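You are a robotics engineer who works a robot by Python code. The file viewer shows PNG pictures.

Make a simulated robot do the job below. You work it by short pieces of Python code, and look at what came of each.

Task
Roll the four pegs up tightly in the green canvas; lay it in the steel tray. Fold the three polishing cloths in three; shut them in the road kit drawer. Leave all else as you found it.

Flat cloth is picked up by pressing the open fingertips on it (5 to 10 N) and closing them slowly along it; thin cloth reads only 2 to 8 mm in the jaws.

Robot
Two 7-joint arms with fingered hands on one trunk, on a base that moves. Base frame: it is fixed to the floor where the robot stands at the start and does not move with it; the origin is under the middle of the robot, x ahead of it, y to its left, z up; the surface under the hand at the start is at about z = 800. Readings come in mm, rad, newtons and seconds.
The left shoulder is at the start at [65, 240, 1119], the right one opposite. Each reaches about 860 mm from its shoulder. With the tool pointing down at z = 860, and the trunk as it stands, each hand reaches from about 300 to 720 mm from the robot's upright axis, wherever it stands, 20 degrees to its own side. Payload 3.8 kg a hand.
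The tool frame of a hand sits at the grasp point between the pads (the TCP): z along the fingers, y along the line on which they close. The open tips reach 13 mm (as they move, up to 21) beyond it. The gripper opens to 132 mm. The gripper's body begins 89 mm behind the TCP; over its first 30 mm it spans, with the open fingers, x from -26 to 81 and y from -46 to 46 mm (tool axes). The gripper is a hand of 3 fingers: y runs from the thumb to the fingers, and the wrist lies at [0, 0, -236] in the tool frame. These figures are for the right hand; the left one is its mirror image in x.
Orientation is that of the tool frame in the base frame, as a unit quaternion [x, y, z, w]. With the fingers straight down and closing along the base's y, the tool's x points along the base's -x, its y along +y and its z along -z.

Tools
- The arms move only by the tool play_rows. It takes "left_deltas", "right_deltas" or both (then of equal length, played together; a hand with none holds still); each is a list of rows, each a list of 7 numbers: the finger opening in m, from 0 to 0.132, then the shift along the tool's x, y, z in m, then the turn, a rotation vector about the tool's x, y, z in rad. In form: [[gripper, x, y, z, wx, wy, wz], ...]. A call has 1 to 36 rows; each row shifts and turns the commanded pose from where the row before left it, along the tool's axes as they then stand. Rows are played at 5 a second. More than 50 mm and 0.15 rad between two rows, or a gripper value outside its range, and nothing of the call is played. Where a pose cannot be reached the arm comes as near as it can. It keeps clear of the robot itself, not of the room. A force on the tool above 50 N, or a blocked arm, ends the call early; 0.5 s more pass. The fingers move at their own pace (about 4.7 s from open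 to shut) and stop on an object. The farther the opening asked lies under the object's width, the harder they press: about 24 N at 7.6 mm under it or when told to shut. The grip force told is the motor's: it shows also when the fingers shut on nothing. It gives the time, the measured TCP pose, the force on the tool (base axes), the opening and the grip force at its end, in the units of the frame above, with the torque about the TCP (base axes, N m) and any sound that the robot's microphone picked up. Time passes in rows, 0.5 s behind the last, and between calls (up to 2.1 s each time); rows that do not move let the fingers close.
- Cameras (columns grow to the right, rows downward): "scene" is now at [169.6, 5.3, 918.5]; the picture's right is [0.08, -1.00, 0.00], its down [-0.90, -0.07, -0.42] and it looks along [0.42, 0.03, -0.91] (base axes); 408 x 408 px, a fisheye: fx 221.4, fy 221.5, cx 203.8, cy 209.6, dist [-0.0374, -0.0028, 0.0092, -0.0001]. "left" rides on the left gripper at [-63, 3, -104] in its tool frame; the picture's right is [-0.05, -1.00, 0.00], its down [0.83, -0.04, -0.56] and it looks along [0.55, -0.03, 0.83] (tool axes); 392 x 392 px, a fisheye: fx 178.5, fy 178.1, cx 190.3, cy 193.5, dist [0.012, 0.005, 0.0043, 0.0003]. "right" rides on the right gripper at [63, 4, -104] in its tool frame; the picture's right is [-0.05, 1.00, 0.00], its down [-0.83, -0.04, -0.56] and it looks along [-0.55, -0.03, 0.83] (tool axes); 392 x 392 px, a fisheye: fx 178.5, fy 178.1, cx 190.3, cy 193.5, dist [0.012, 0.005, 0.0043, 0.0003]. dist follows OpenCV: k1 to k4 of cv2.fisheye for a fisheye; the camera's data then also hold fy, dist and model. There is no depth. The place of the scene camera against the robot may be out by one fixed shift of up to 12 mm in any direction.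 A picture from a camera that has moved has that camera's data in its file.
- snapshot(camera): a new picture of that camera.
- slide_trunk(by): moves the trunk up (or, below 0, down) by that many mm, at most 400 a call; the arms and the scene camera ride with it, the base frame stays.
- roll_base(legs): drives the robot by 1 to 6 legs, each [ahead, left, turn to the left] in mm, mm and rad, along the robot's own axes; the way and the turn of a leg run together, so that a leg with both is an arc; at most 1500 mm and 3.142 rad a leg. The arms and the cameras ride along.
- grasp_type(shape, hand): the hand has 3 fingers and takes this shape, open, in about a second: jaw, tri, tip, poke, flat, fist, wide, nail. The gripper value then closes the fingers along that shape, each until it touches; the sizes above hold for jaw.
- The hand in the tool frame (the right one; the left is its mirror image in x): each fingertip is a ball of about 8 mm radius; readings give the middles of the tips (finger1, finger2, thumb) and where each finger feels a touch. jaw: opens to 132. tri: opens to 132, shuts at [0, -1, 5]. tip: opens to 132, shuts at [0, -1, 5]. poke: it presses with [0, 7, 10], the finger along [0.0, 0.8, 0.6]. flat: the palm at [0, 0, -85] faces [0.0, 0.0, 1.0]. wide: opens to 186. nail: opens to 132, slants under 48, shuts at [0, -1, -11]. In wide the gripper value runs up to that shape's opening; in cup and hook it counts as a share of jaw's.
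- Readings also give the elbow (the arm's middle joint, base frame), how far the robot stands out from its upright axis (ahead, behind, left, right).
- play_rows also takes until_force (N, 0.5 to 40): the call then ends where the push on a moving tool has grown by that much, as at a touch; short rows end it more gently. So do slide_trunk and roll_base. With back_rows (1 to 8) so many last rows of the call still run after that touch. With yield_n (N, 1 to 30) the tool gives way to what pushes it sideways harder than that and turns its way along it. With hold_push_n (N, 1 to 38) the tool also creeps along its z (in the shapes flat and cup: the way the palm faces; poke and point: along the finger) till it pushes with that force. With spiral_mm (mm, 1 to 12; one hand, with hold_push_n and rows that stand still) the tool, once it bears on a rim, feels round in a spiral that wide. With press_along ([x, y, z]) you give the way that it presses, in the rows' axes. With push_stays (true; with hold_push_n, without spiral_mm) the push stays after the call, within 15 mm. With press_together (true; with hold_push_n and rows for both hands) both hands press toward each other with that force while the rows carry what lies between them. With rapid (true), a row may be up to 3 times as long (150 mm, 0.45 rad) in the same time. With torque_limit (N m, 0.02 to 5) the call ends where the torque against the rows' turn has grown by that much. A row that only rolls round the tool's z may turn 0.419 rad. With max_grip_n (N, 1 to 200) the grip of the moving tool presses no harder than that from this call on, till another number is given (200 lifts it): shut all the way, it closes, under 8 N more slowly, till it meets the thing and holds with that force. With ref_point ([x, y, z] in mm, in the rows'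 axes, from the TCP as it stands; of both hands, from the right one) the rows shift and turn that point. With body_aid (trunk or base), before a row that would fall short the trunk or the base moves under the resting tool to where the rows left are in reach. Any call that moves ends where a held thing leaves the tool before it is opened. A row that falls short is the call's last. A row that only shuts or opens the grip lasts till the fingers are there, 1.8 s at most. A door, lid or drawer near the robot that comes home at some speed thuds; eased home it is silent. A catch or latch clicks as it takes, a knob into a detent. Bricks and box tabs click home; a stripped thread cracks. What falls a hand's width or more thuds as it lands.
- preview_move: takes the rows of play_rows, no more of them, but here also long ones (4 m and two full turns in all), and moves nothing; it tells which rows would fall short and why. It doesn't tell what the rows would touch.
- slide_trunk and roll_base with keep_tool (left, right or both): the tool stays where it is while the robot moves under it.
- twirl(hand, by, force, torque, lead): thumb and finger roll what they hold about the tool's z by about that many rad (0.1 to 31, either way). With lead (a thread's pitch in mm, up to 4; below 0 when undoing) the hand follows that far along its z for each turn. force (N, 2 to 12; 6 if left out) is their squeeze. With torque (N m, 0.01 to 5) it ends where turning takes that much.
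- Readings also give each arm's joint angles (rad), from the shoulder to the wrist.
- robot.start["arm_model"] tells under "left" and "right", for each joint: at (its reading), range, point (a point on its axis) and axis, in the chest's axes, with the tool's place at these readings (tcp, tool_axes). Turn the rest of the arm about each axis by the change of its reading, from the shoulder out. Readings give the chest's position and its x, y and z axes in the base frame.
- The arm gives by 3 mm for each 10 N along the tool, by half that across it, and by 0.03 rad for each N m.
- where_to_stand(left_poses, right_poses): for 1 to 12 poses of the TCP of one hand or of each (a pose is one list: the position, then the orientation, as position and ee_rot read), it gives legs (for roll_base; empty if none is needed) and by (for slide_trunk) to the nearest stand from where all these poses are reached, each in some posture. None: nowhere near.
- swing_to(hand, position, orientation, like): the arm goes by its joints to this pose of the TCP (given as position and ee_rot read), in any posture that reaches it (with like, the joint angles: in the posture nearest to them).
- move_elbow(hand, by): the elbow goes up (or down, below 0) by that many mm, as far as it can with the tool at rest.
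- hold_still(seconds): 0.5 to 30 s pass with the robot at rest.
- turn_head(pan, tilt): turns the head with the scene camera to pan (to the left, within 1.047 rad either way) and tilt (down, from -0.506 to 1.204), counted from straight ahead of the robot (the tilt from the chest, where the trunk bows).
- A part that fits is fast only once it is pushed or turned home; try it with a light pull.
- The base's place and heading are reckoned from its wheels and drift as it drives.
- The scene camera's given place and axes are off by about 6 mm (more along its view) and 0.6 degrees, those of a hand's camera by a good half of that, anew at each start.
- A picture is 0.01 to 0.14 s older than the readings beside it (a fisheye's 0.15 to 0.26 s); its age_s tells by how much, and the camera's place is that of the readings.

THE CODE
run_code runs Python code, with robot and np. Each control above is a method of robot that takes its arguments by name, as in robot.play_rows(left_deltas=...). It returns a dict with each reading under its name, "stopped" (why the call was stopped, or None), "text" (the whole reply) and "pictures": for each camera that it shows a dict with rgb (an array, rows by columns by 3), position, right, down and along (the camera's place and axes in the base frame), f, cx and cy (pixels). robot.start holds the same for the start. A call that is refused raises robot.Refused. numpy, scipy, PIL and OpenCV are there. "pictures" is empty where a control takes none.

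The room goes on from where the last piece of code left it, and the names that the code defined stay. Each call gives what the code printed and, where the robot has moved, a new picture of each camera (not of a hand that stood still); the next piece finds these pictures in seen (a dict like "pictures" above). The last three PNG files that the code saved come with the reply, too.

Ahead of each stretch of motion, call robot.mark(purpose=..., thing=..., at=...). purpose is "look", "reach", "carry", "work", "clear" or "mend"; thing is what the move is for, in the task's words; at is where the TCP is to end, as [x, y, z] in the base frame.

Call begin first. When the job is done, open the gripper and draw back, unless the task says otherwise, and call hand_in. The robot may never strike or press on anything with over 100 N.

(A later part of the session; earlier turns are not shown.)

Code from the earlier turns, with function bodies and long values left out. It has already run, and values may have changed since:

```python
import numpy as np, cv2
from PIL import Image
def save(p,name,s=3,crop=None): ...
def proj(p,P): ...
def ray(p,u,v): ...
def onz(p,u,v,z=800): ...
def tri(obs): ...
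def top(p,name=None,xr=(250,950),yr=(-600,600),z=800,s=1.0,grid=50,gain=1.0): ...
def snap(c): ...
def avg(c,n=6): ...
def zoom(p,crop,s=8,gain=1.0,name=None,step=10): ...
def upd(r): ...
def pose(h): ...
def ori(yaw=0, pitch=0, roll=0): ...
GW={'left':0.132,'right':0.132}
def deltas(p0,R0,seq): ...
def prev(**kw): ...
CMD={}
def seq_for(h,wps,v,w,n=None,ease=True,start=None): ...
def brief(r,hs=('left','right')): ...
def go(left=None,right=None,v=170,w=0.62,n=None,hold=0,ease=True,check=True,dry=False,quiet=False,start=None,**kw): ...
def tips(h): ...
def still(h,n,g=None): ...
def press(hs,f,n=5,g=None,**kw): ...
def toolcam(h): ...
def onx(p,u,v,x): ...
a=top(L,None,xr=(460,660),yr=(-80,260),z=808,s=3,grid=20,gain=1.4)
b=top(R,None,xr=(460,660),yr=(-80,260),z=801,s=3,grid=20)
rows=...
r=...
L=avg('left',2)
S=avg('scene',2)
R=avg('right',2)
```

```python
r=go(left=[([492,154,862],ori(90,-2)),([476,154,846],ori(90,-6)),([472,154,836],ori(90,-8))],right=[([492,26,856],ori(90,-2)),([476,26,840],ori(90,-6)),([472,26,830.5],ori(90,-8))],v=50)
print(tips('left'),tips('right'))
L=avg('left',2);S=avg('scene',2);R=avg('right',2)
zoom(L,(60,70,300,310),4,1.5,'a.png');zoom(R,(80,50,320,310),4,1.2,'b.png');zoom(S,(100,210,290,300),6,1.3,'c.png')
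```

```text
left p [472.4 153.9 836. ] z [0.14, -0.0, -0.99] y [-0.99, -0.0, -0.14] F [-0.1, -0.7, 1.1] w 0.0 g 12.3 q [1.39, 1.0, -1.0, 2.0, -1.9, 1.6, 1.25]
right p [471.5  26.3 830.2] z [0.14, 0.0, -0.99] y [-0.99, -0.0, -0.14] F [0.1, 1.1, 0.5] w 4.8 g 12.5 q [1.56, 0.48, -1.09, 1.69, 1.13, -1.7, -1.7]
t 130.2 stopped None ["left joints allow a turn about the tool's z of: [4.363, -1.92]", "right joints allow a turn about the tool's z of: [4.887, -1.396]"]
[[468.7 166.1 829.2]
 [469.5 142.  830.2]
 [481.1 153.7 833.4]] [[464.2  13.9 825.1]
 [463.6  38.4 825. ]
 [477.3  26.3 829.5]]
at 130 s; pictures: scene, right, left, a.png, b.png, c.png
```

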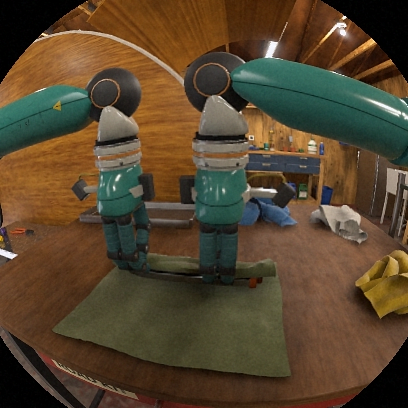

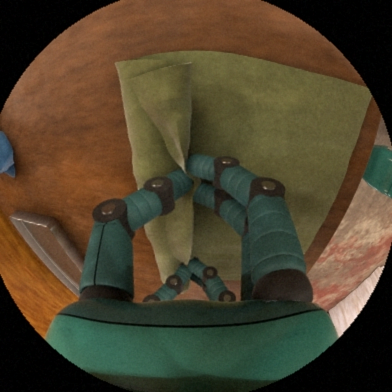

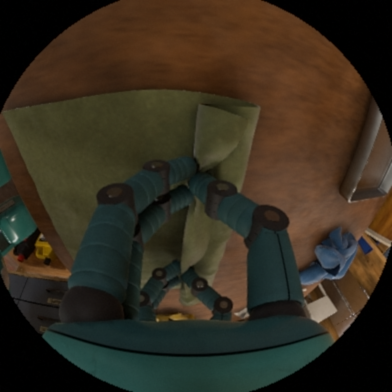

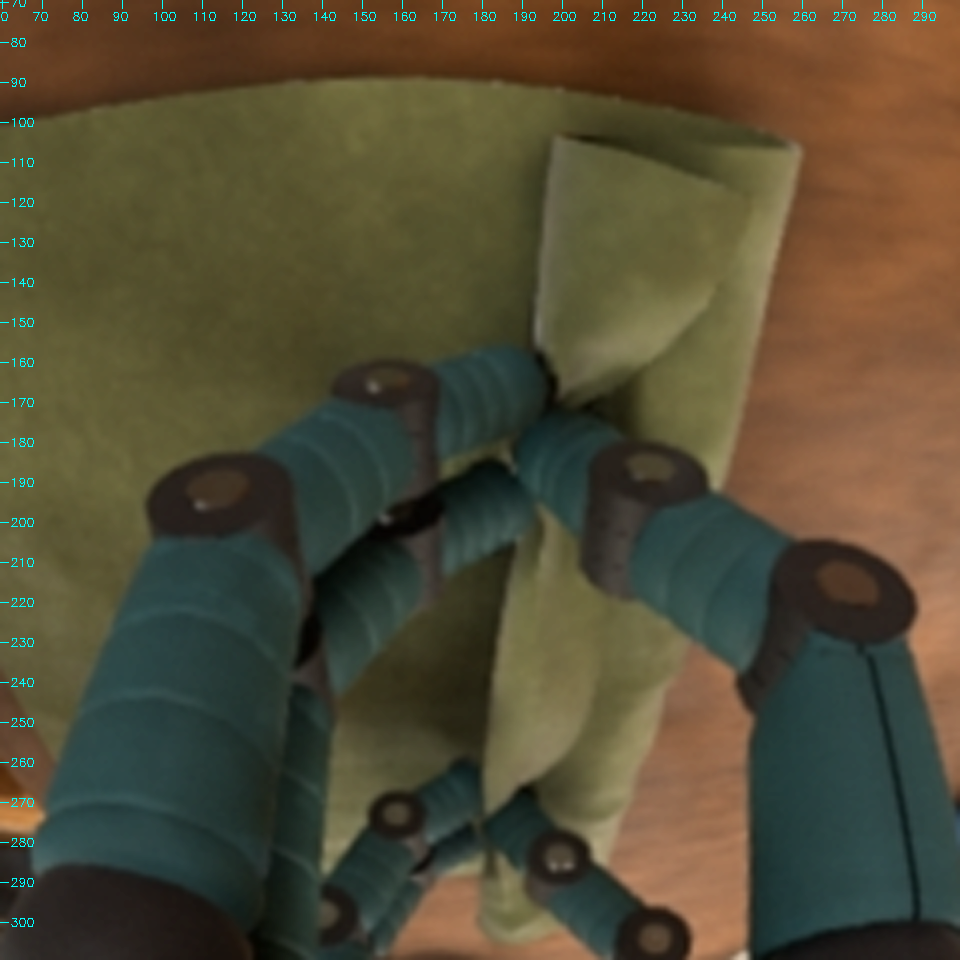

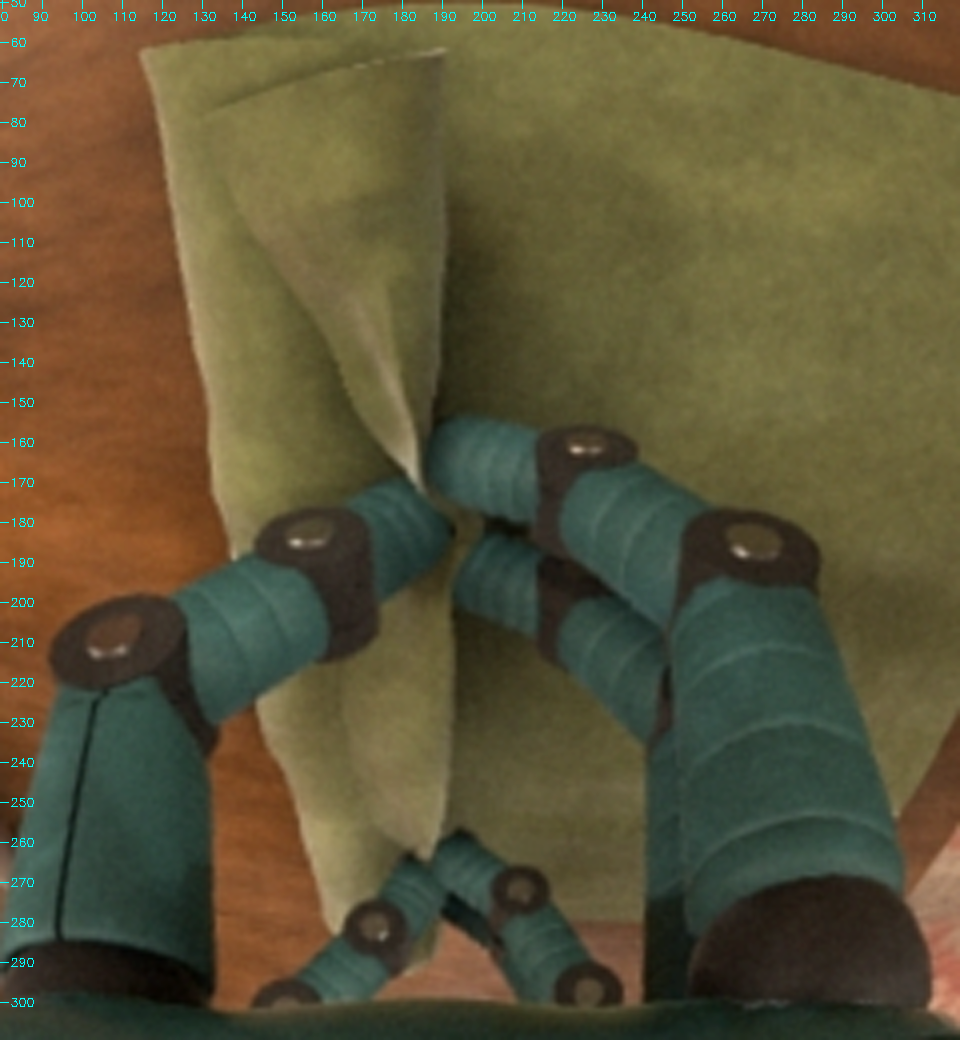

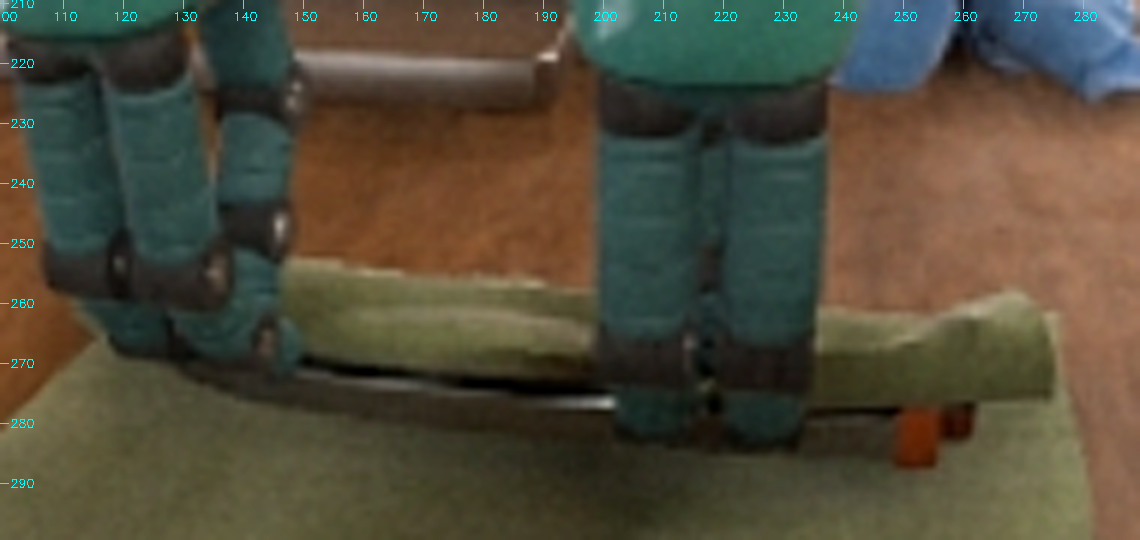

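```python
def two(zl,zr,name,xr=(420,560),L=None,R=None):
    a=top(L,None,xr=xr,yr=(-80,240),z=zl,s=3.6,grid=20,gain=1.5);b=top(R,None,xr=xr,yr=(-80,240),z=zr,s=3.6,grid=20,gain=1.1)
    Image.fromarray(np.vstack([a,b])).save(name)
two(824,817,'a.png',L=L,R=R)
```

```text
at 130 s; pictures: a.png
```

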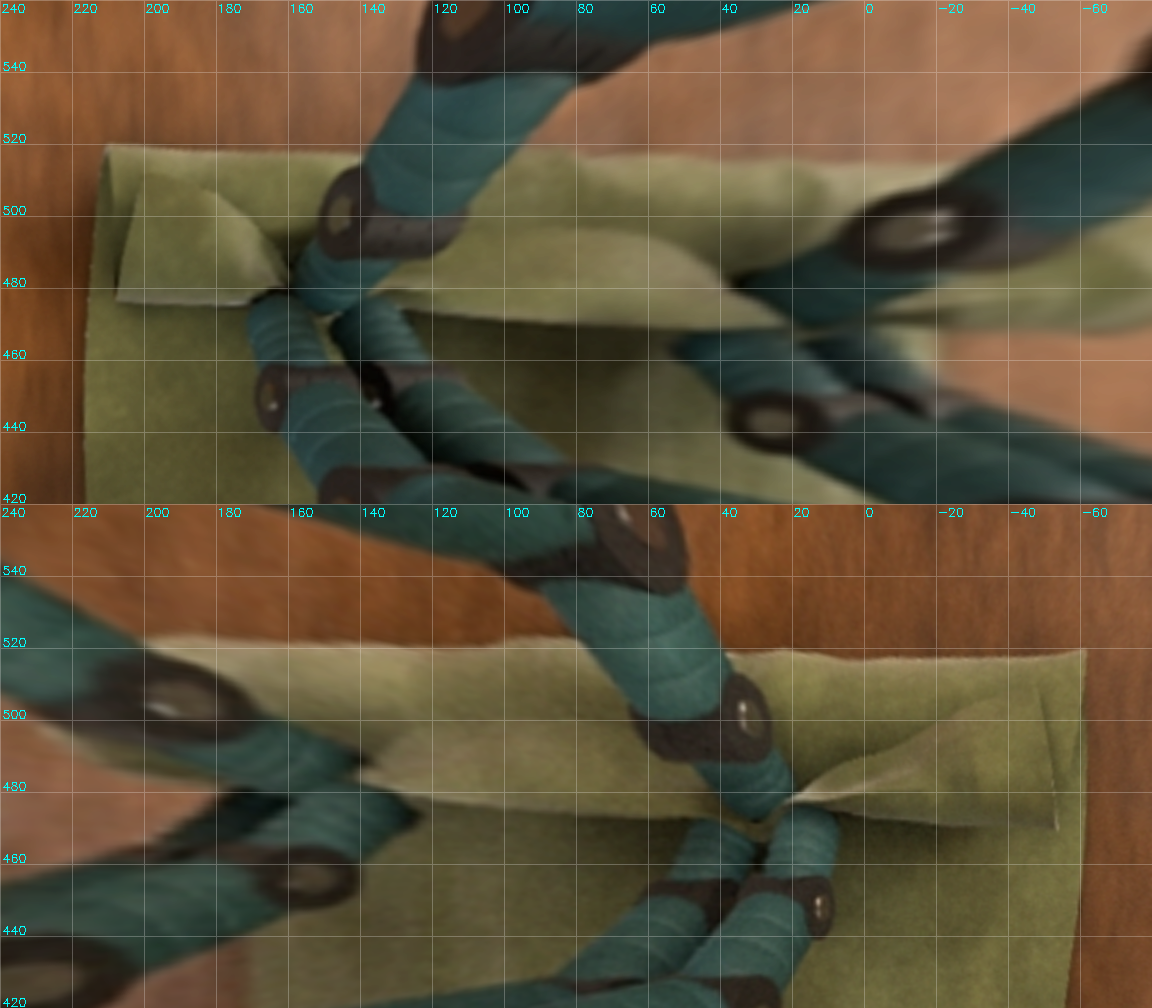

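```python
robot.mark(purpose='work',thing='tuck the canvas edge in at the pegs',at=[490,20,860])
r=go(left=[([466,154,831],ori(90,-8))],right=[([463,26,824],ori(90,-8))],v=25)
r=go(right=[([452,26,822],ori(90,-4),18),([446,25,826],ori(90,0),24),([452,22,858],ori(90,5),50,60)],v=22,hold=1)
L=avg('left',2);S=avg('scene',2);R=avg('right',2)
two(824,817,'a.png',L=L,R=R);zoom(R,(80,50,320,310),4,1.2,'b.png');zoom(S,(100,210,290,300),6,1.3,'c.png')
```

```text
left p [466.2 153.8 833.3] z [0.14, -0.0, -0.99] y [-0.99, -0.0, -0.14] F [0.6, 0.0, 6.4] w 0.0 g 12.6 q [1.37, 1.01, -1.0, 2.03, -1.92, 1.6, 1.27]
right p [463.4  26.7 828.1] z [0.15, 0.0, -0.99] y [-0.99, -0.01, -0.15] F [1.1, 1.5, 9.8] w 5.3 g 11.6 q [1.55, 0.48, -1.1, 1.72, 1.12, -1.7, -1.68]
t 131.4 stopped None ["left joints allow a turn about the tool's z of: [4.363, -1.92]", "right joints allow a turn about the tool's z of: [4.887, -1.396]"]
right p [452.2  21.  854.1] z [-0.09, -0.01, -1.0] y [-1.0, 0.0, 0.09] F [0.2, 0.0, 0.1] w 49.8 g 0.1 q [1.62, 0.49, -1.07, 1.57, 1.4, -1.75, -1.76]
t 134.0 stopped None ["right joints allow a turn about the tool's z of: [4.712, -1.222]"]
at 134 s; pictures: scene, right, left, a.png, b.png, c.png
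```

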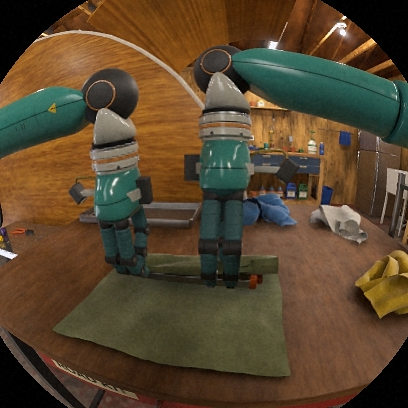

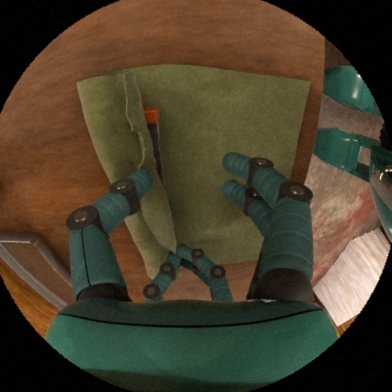

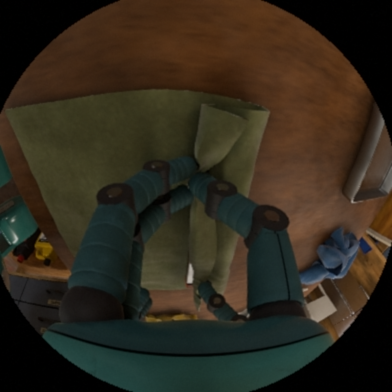

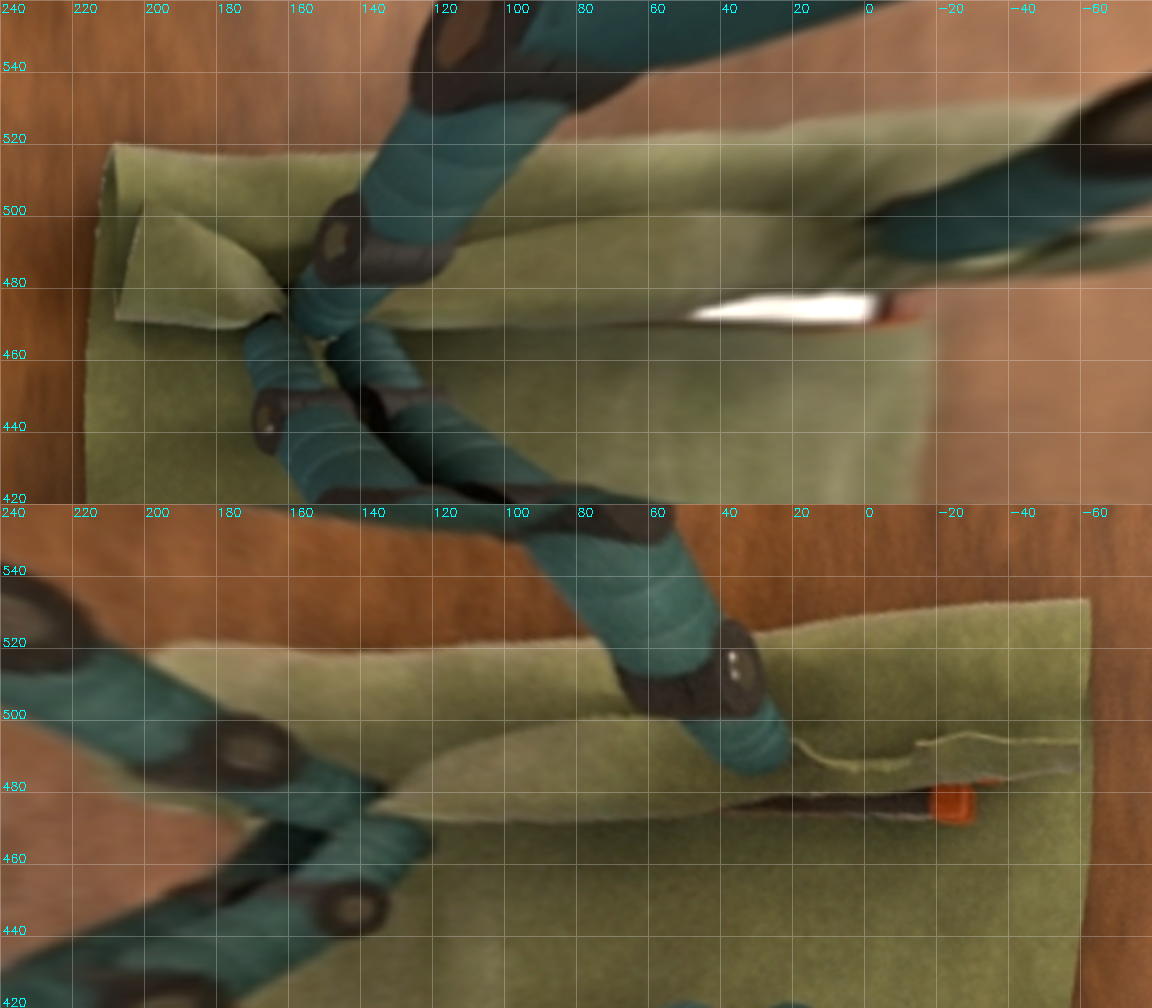

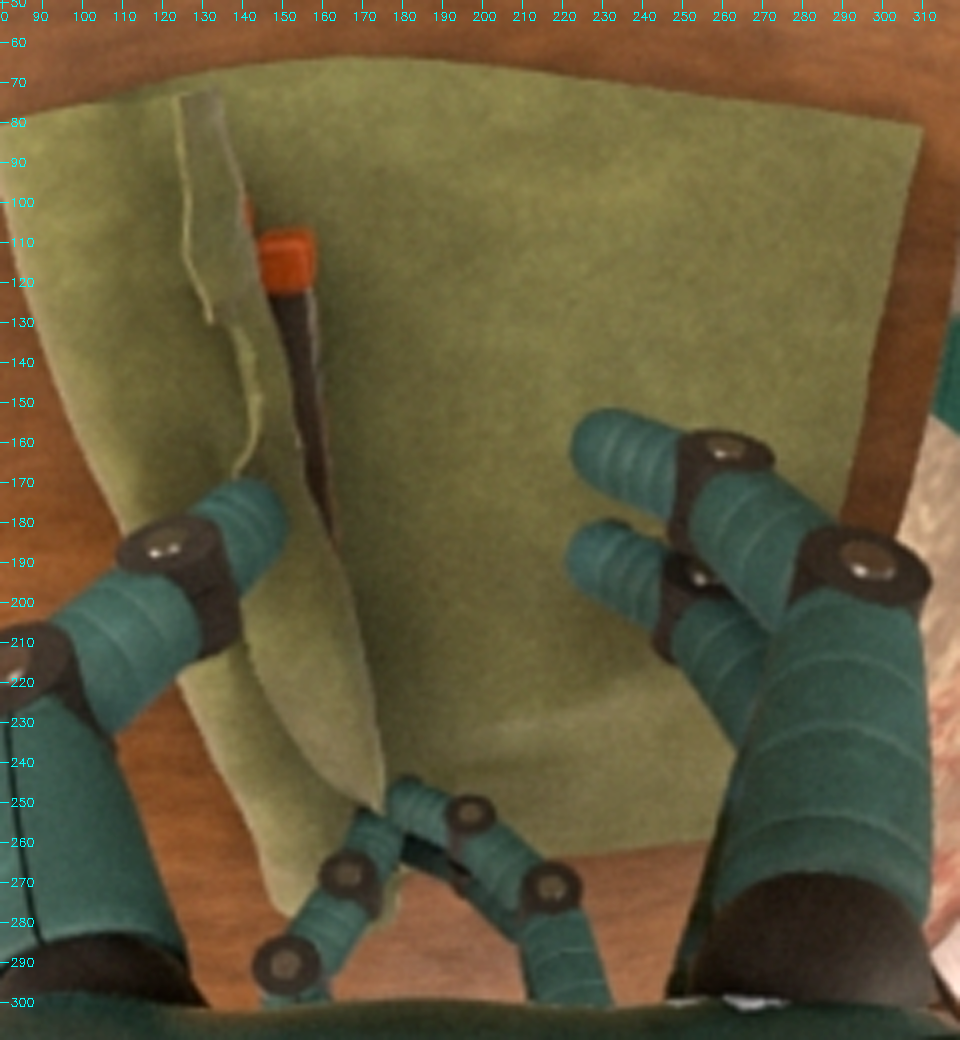

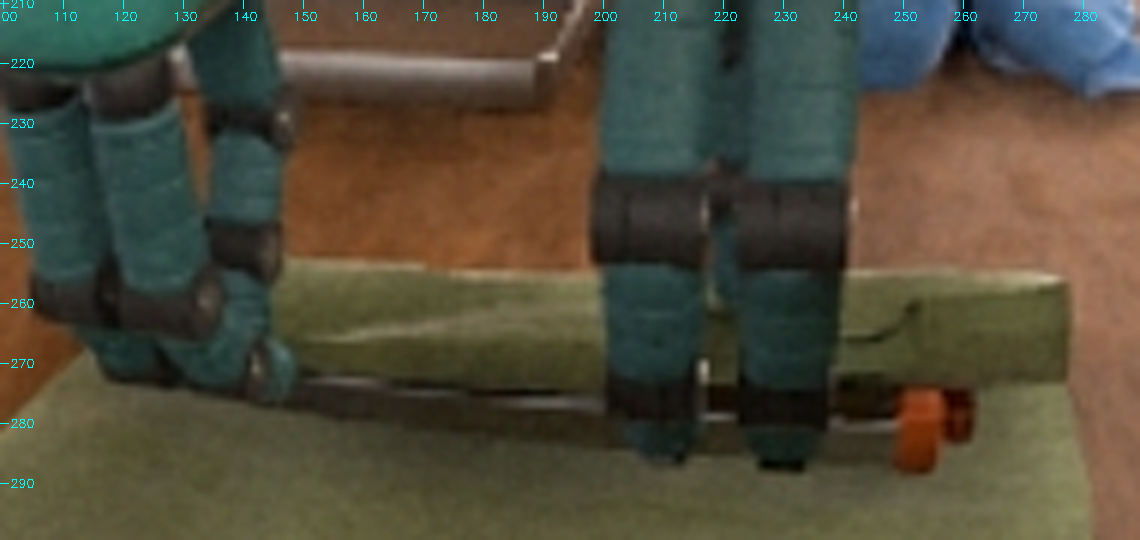

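```python
robot.mark(purpose='work',thing='tuck the canvas edge in at the pegs',at=[503,18,817])
r=go(right=[([460,20,876],ori(90,2),68),([545,18,877],ori(90,0),68),([554,18,848],ori(90,0),68),([541.5,18,841],None,68,40),([526.5,18,835],None,68,40),([509.5,18,829],None,68,40)],v=110)
S=avg('scene',2);R=avg('right',2)
zoom(R,(80,50,320,310),4,1.2,'b.png');zoom(S,(100,210,290,300),6,1.3,'c.png')
```

```text
right p [508.9  18.2 828.8] z [-0.01, 0.01, -1.0] y [-1.0, 0.0, 0.01] F [0.2, 0.6, 1.6] w 67.2 g 0.1 q [1.62, 0.46, -1.09, 1.4, 1.29, -1.66, -1.91]
t 137.4 stopped None ["right joints allow a turn about the tool's z of: [5.061, -1.047]"]
at 138 s; pictures: scene, right, b.png, c.png
```

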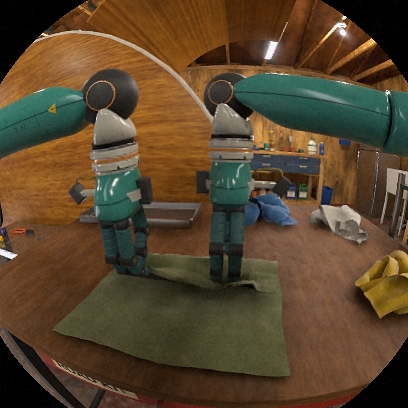

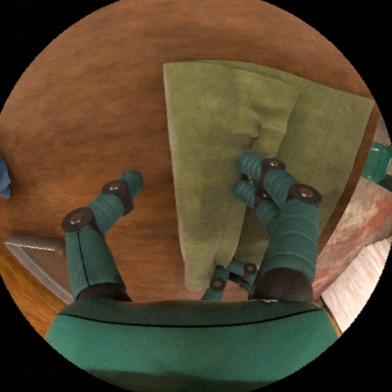

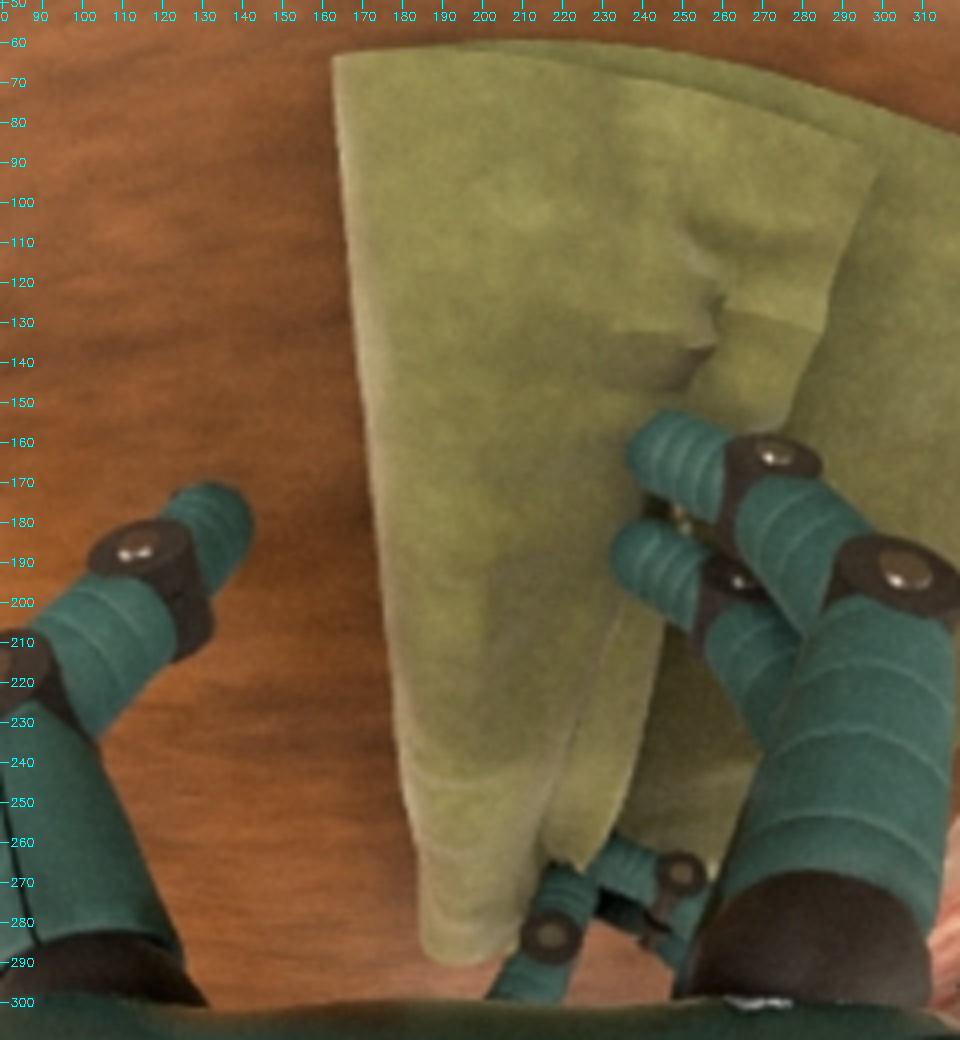

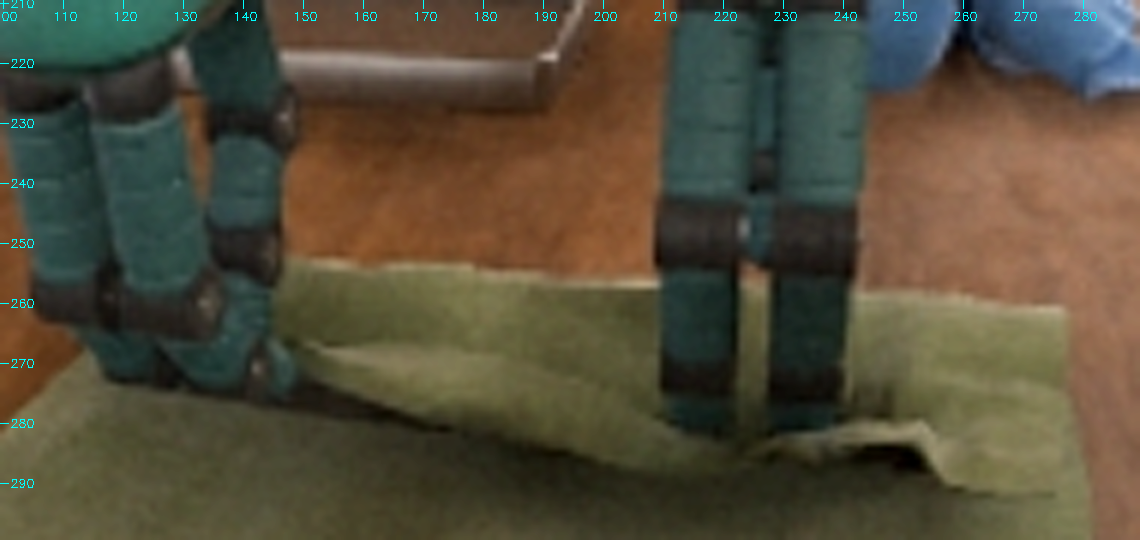

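```python
r=go(right=[([504.5,18,823],ori(90,0),68),([503,18,817],ori(90,0),68)],v=25,quiet=True)
rows=[[g/1000,0,0.0022,0,0,0,0] for g in (63,58,53,48)]+[[0.03,0,0,0,0,0,0]]*3
r=upd(robot.play_rows(right_deltas=rows,max_grip_n=8)); GW['right']=0.0; brief(r,('right',))
r=go(left=[([460,154,836],ori(90,-6),16),([452,153,840],ori(90,-3),24),([456,152,880],ori(90,0),60,70)],v=25,hold=1)
L=avg('left',2);S=avg('scene',2);R=avg('right',2)
two(824,817,'a.png',L=L,R=R);zoom(L,(60,50,300,310),4,1.5,'b.png');zoom(S,(100,210,290,300),6,1.3,'c.png')
```

```text
right p [494.7  17.6 816.6] z [0.0, -0.0, -1.0] y [-1.0, -0.0, -0.0] F [0.0, -0.3, 0.1] w 44.8 g 8.1 q [1.59, 0.47, -1.1, 1.47, 1.26, -1.65, -1.87]
t 140.9 stopped None ['left_mean force: [0.26, -0.22, 4.51]', 'right_mean force: [0.02, 0.0, 0.0]', "right joints allow a turn about the tool's z of: [5.061, -1.047]"]
left p [456.3 152.2 878.2] z [0.0, 0.0, -1.0] y [-1.0, 0.0, 0.0] F [0.1, 0.1, 0.1] w 59.4 g 0.1 q [1.46, 1.0, -0.94, 1.95, -1.69, 1.72, 1.23]
t 142.9 stopped None ['right_touch: [-, -, [-0.2, -20.4, 4.3]]', "left joints allow a turn about the tool's z of: [4.189, -1.745]"]
at 143 s; pictures: scene, right, left, a.png, b.png, c.png
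```

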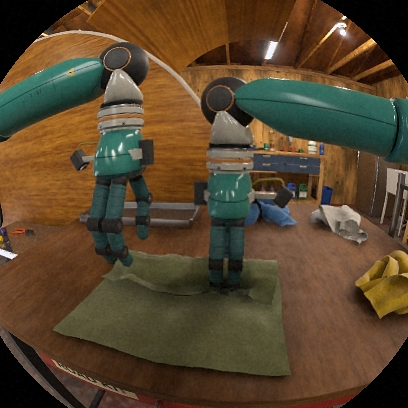

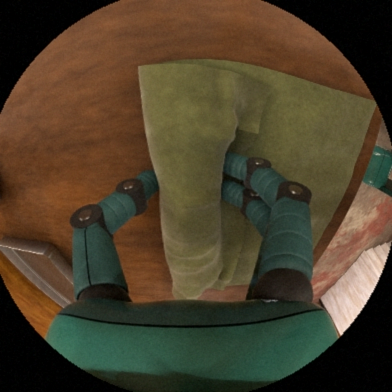

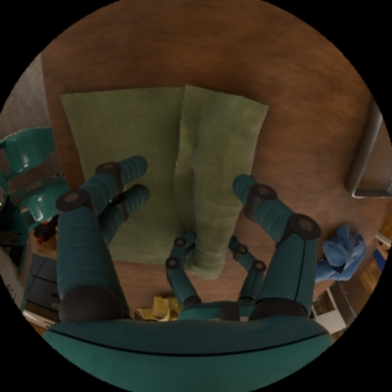

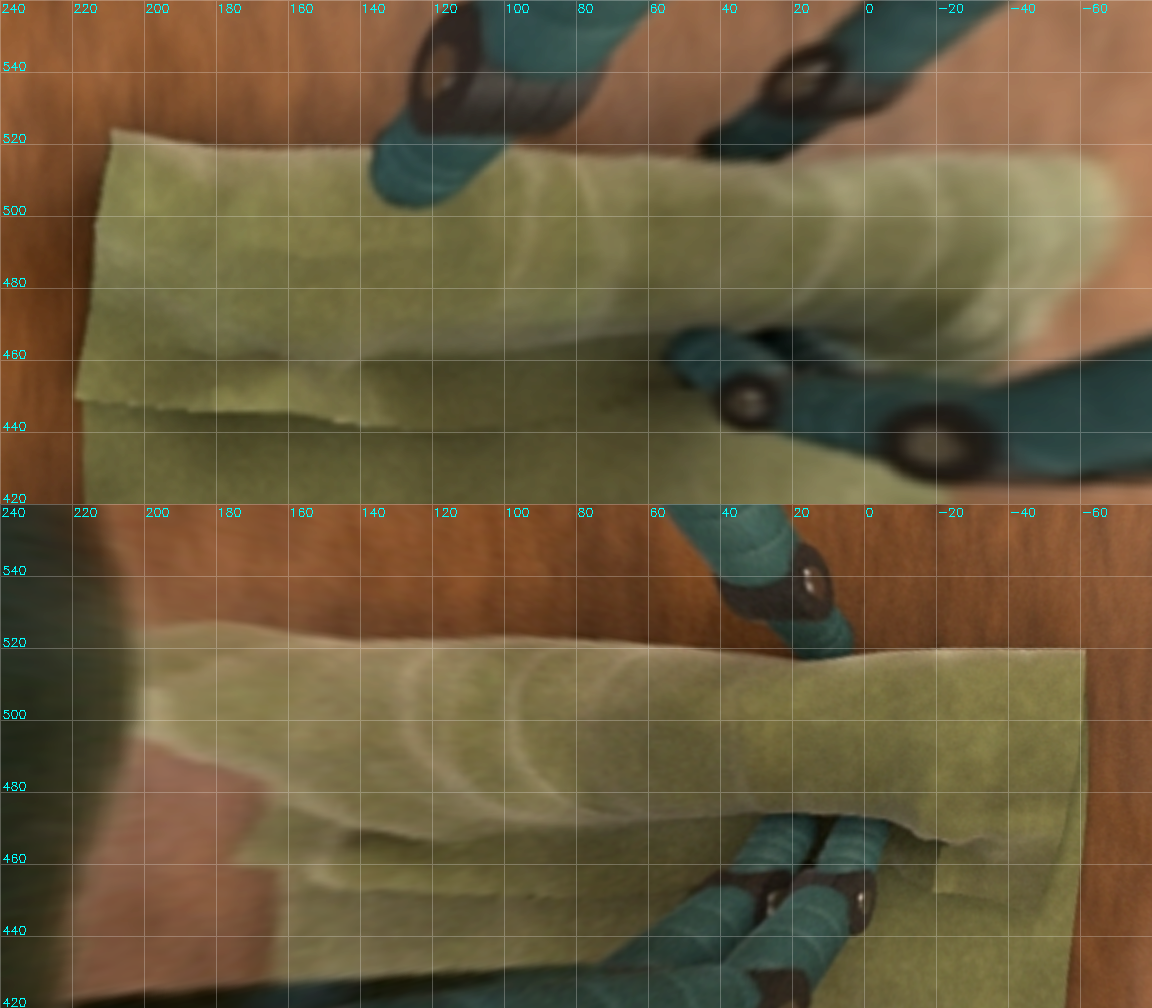

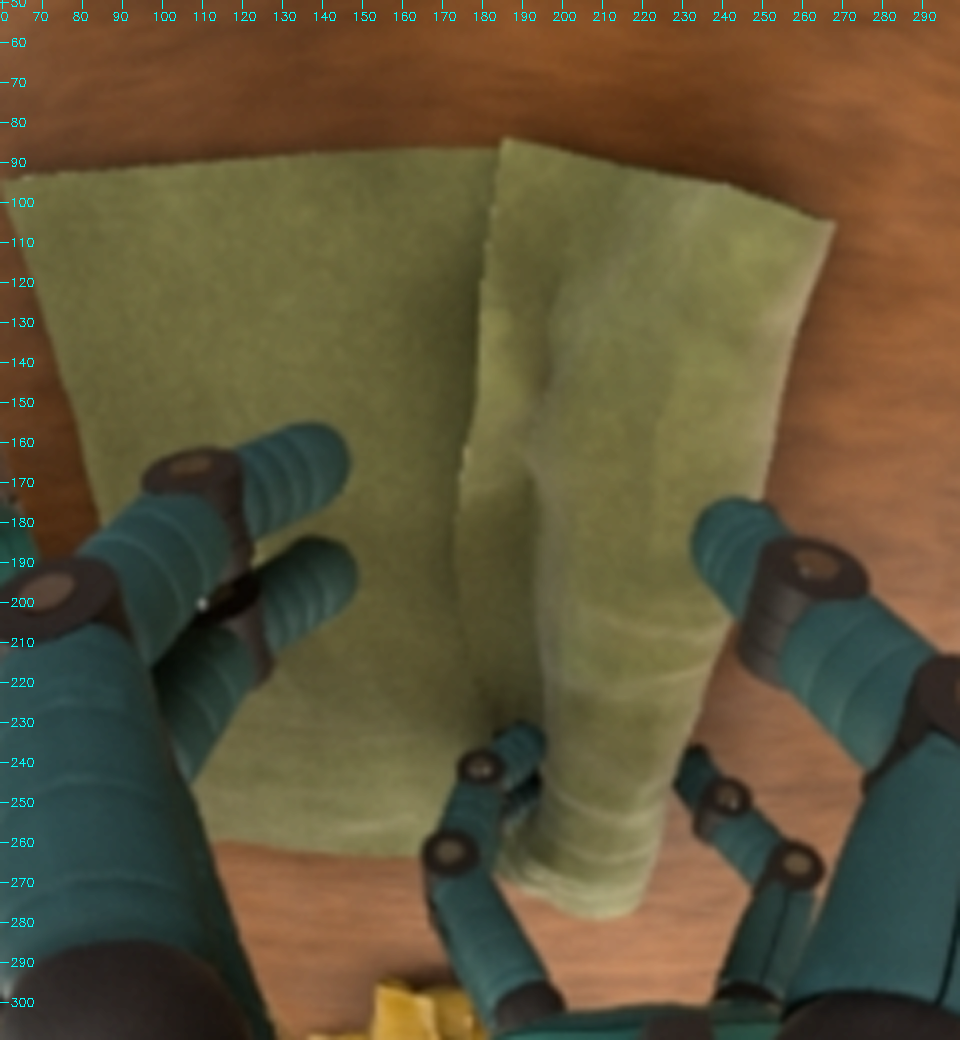

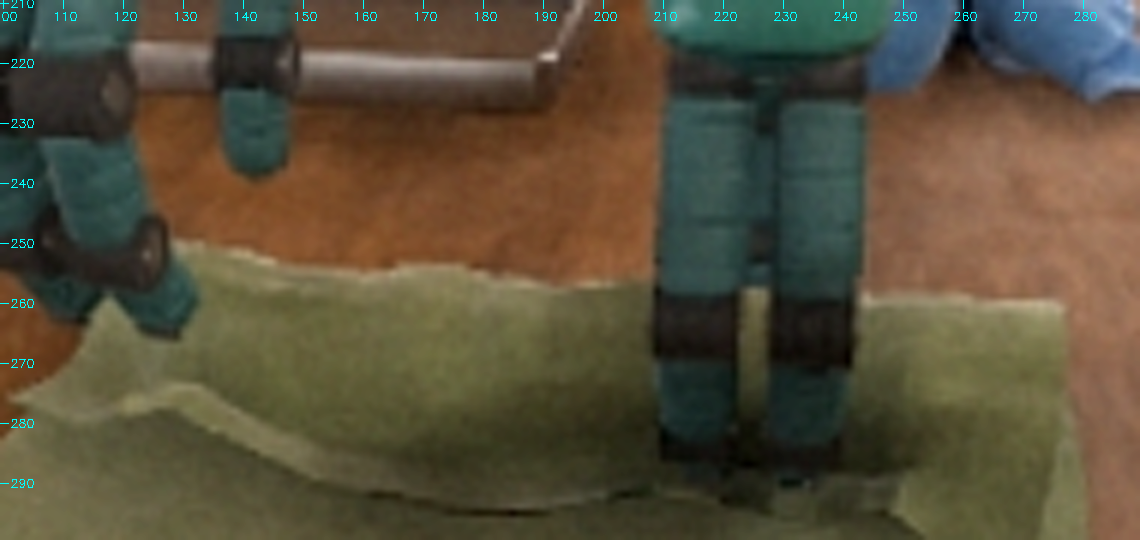

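```python
robot.mark(purpose='work',thing='tuck the canvas edge in at the pegs',at=[497,146,821])
r=go(left=[([520,148,872],ori(90,0),68),([536,146,848],ori(90,0),68),([524,146,841],None,68,40),([511,146,834],None,68,40),([507,146,827],None,68,30),([506,146,821.5],None,68,30)],v=110)
rows=[[g/1000,0,0.0022,0,0,0,0] for g in (63,58,53,48)]+[[0.03,0,0,0,0,0,0]]*3
r=upd(robot.play_rows(left_deltas=rows,max_grip_n=8)); GW['left']=0.0; brief(r,('left',))
L=avg('left',2);S=avg('scene',2);R=avg('right',2)
two(824,817,'a.png',L=L,R=R);zoom(S,(100,210,290,300),6,1.3,'c.png')
print(tips('left'),tips('right'))
```

```text
left p [504.8 145.1 827.9] z [-0.01, -0.0, -1.0] y [-1.0, -0.0, 0.01] F [-2.2, 0.5, 14.6] w 69.2 g 0.0 q [1.44, 0.89, -1.01, 1.7, -1.78, 1.64, 1.08]
t 146.2 stopped None ['left_touch: [[-11.7, 38.3, 8.7], -, -]', 'right_touch: [-, -, [0.8, -20.3, 3.5]]', "left joints allow a turn about the tool's z of: [4.014, -2.094]"]
left p [495.9 144.6 826.7] z [-0.0, -0.0, -1.0] y [-1.0, -0.0, 0.0] F [-2.9, 0.7, 11.1] w 40.3 g 8.3 q [1.43, 0.9, -1.01, 1.75, -1.79, 1.64, 1.11]
t 148.5 stopped None ['left_mean force: [-3.04, 0.68, 10.97]', 'left_touch: [[-11.1, 22.0, 7.2], [12.4, 22.2, 6.4], -]', 'right_mean force: [0.04, -0.83, 1.93]', "left joints allow a turn about the tool's z of: [4.014, -1.92]"]
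[[466.5 156.8 822.1]
 [466.9 132.1 822.5]
 [521.1 145.2 823. ]] [[463.8   4.9 812.5]
 [463.9  29.  811.6]
 [522.9  17.6 814.2]]
at 149 s; pictures: scene, left, a.png, c.png
```

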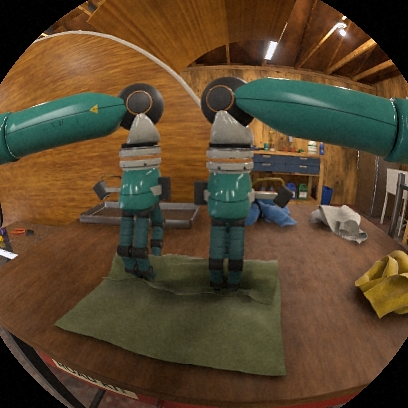

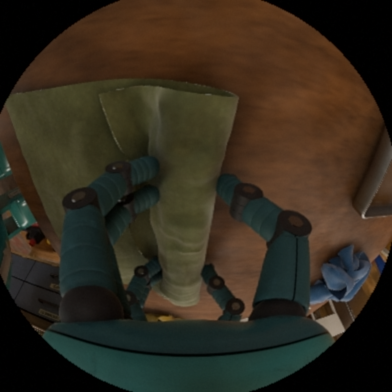

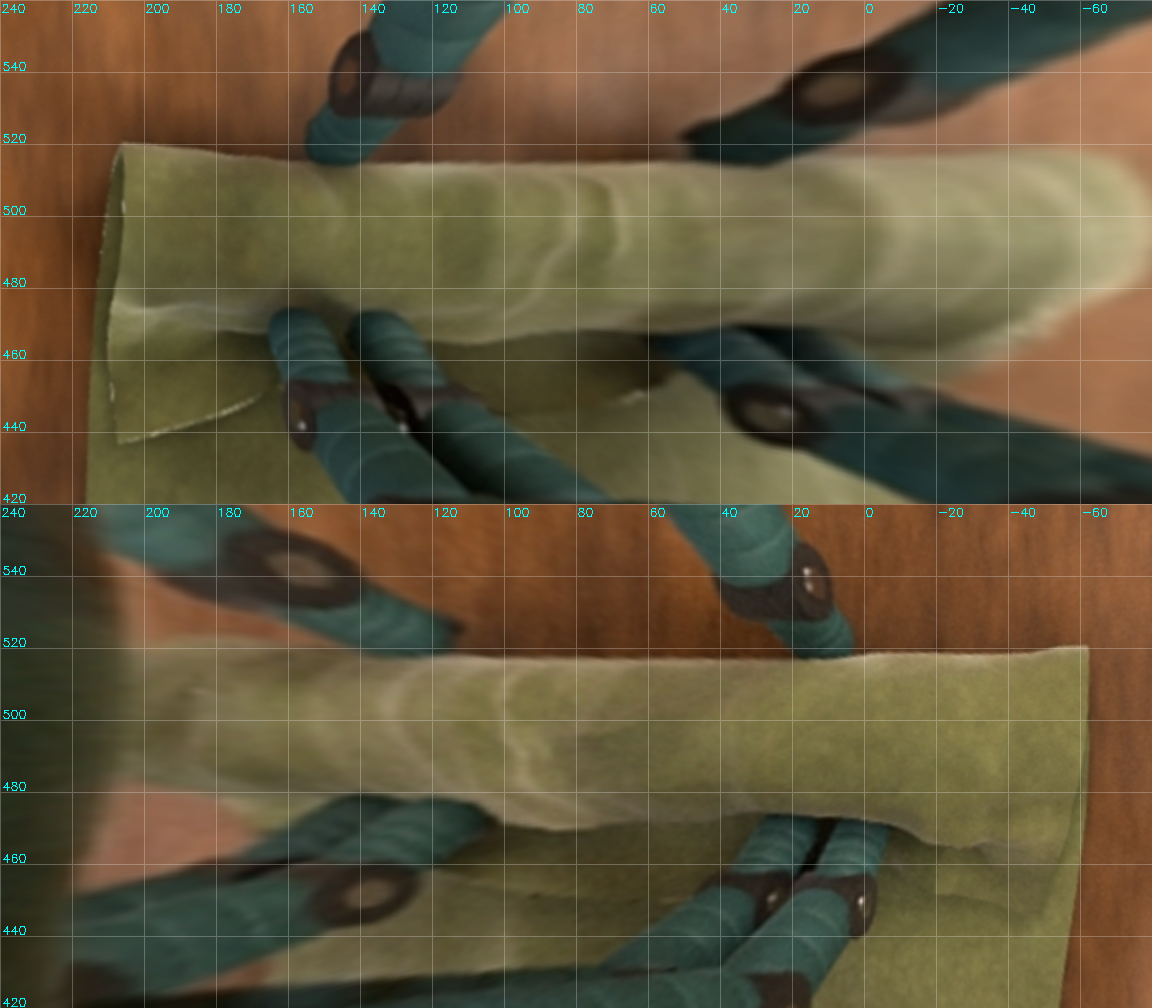

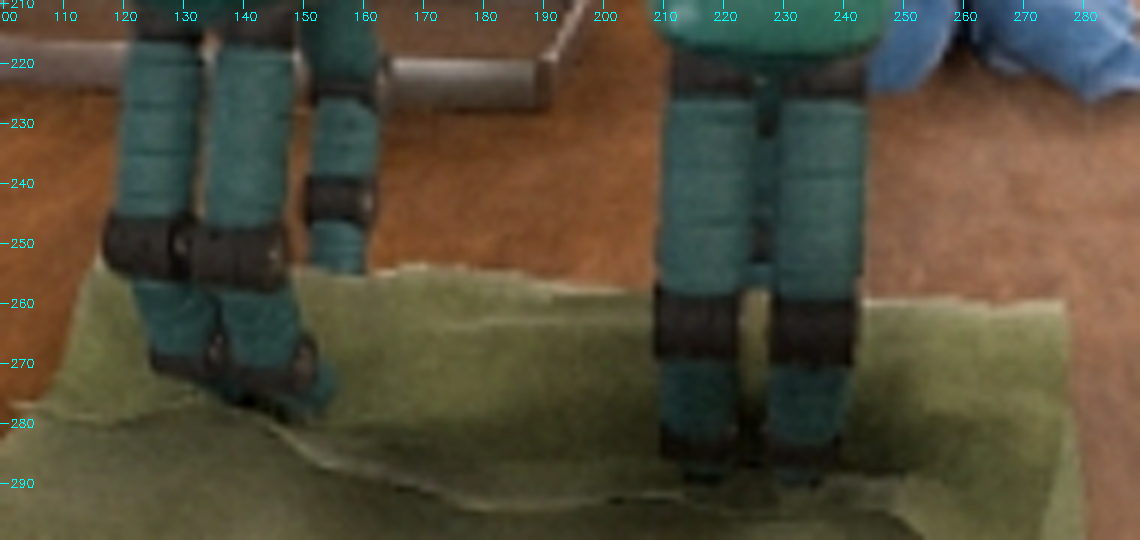

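```python
CMD['left']=(np.array([506-8.8,146,821.5]),ori(90,0))
CMD['right']=(np.array([503-8.8,18,817]),ori(90,0))
r=go(left=[([494,146,825],ori(90,0),54),([491,146,821.5],ori(90,0),54)],v=15,start={'left':CMD['left']},hold=1)
r=go(left=[([492.5,146,821.5],ori(90,0),0)],n=4,start={'left':CMD['left']},max_grip_n=6)
print(tips('left'),tips('right'))
L=avg('left',2);S=avg('scene',2);R=avg('right',2)
two(824,817,'a.png',L=L,R=R);zoom(S,(100,210,290,300),6,1.3,'c.png')
```

```text
left p [491.  146.1 821.5] z [-0.0, 0.0, -1.0] y [-1.0, -0.0, 0.0] F [0.2, 0.2, 0.3] w 54.0 g 0.1 q [1.42, 0.91, -1.02, 1.78, -1.81, 1.63, 1.12]
t 152.1 stopped None ['right_touch: [-, -, [-0.6, -21.0, 3.6]]', "left joints allow a turn about the tool's z of: [4.014, -1.92]"]
left p [491.6 146.1 821.5] z [0.0, 0.0, -1.0] y [-1.0, 0.0, 0.0] F [-0.3, 0.0, 2.0] w 38.1 g 6.5 q [1.42, 0.9, -1.02, 1.77, -1.81, 1.63, 1.12]
t 154.2 stopped None ['right_touch: [-, -, [0.5, -21.2, 3.9]]', "left joints allow a turn about the tool's z of: [4.014, -1.92]"]
[[465.9 158.1 815.8]
 [467.  133.5 816.4]
 [522.3 146.6 817.3]] [[464.7   5.4 812. ]
 [465.8  29.  812.5]
 [523.9  17.9 813.7]]
at 154 s; pictures: scene, left, a.png, c.png
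```

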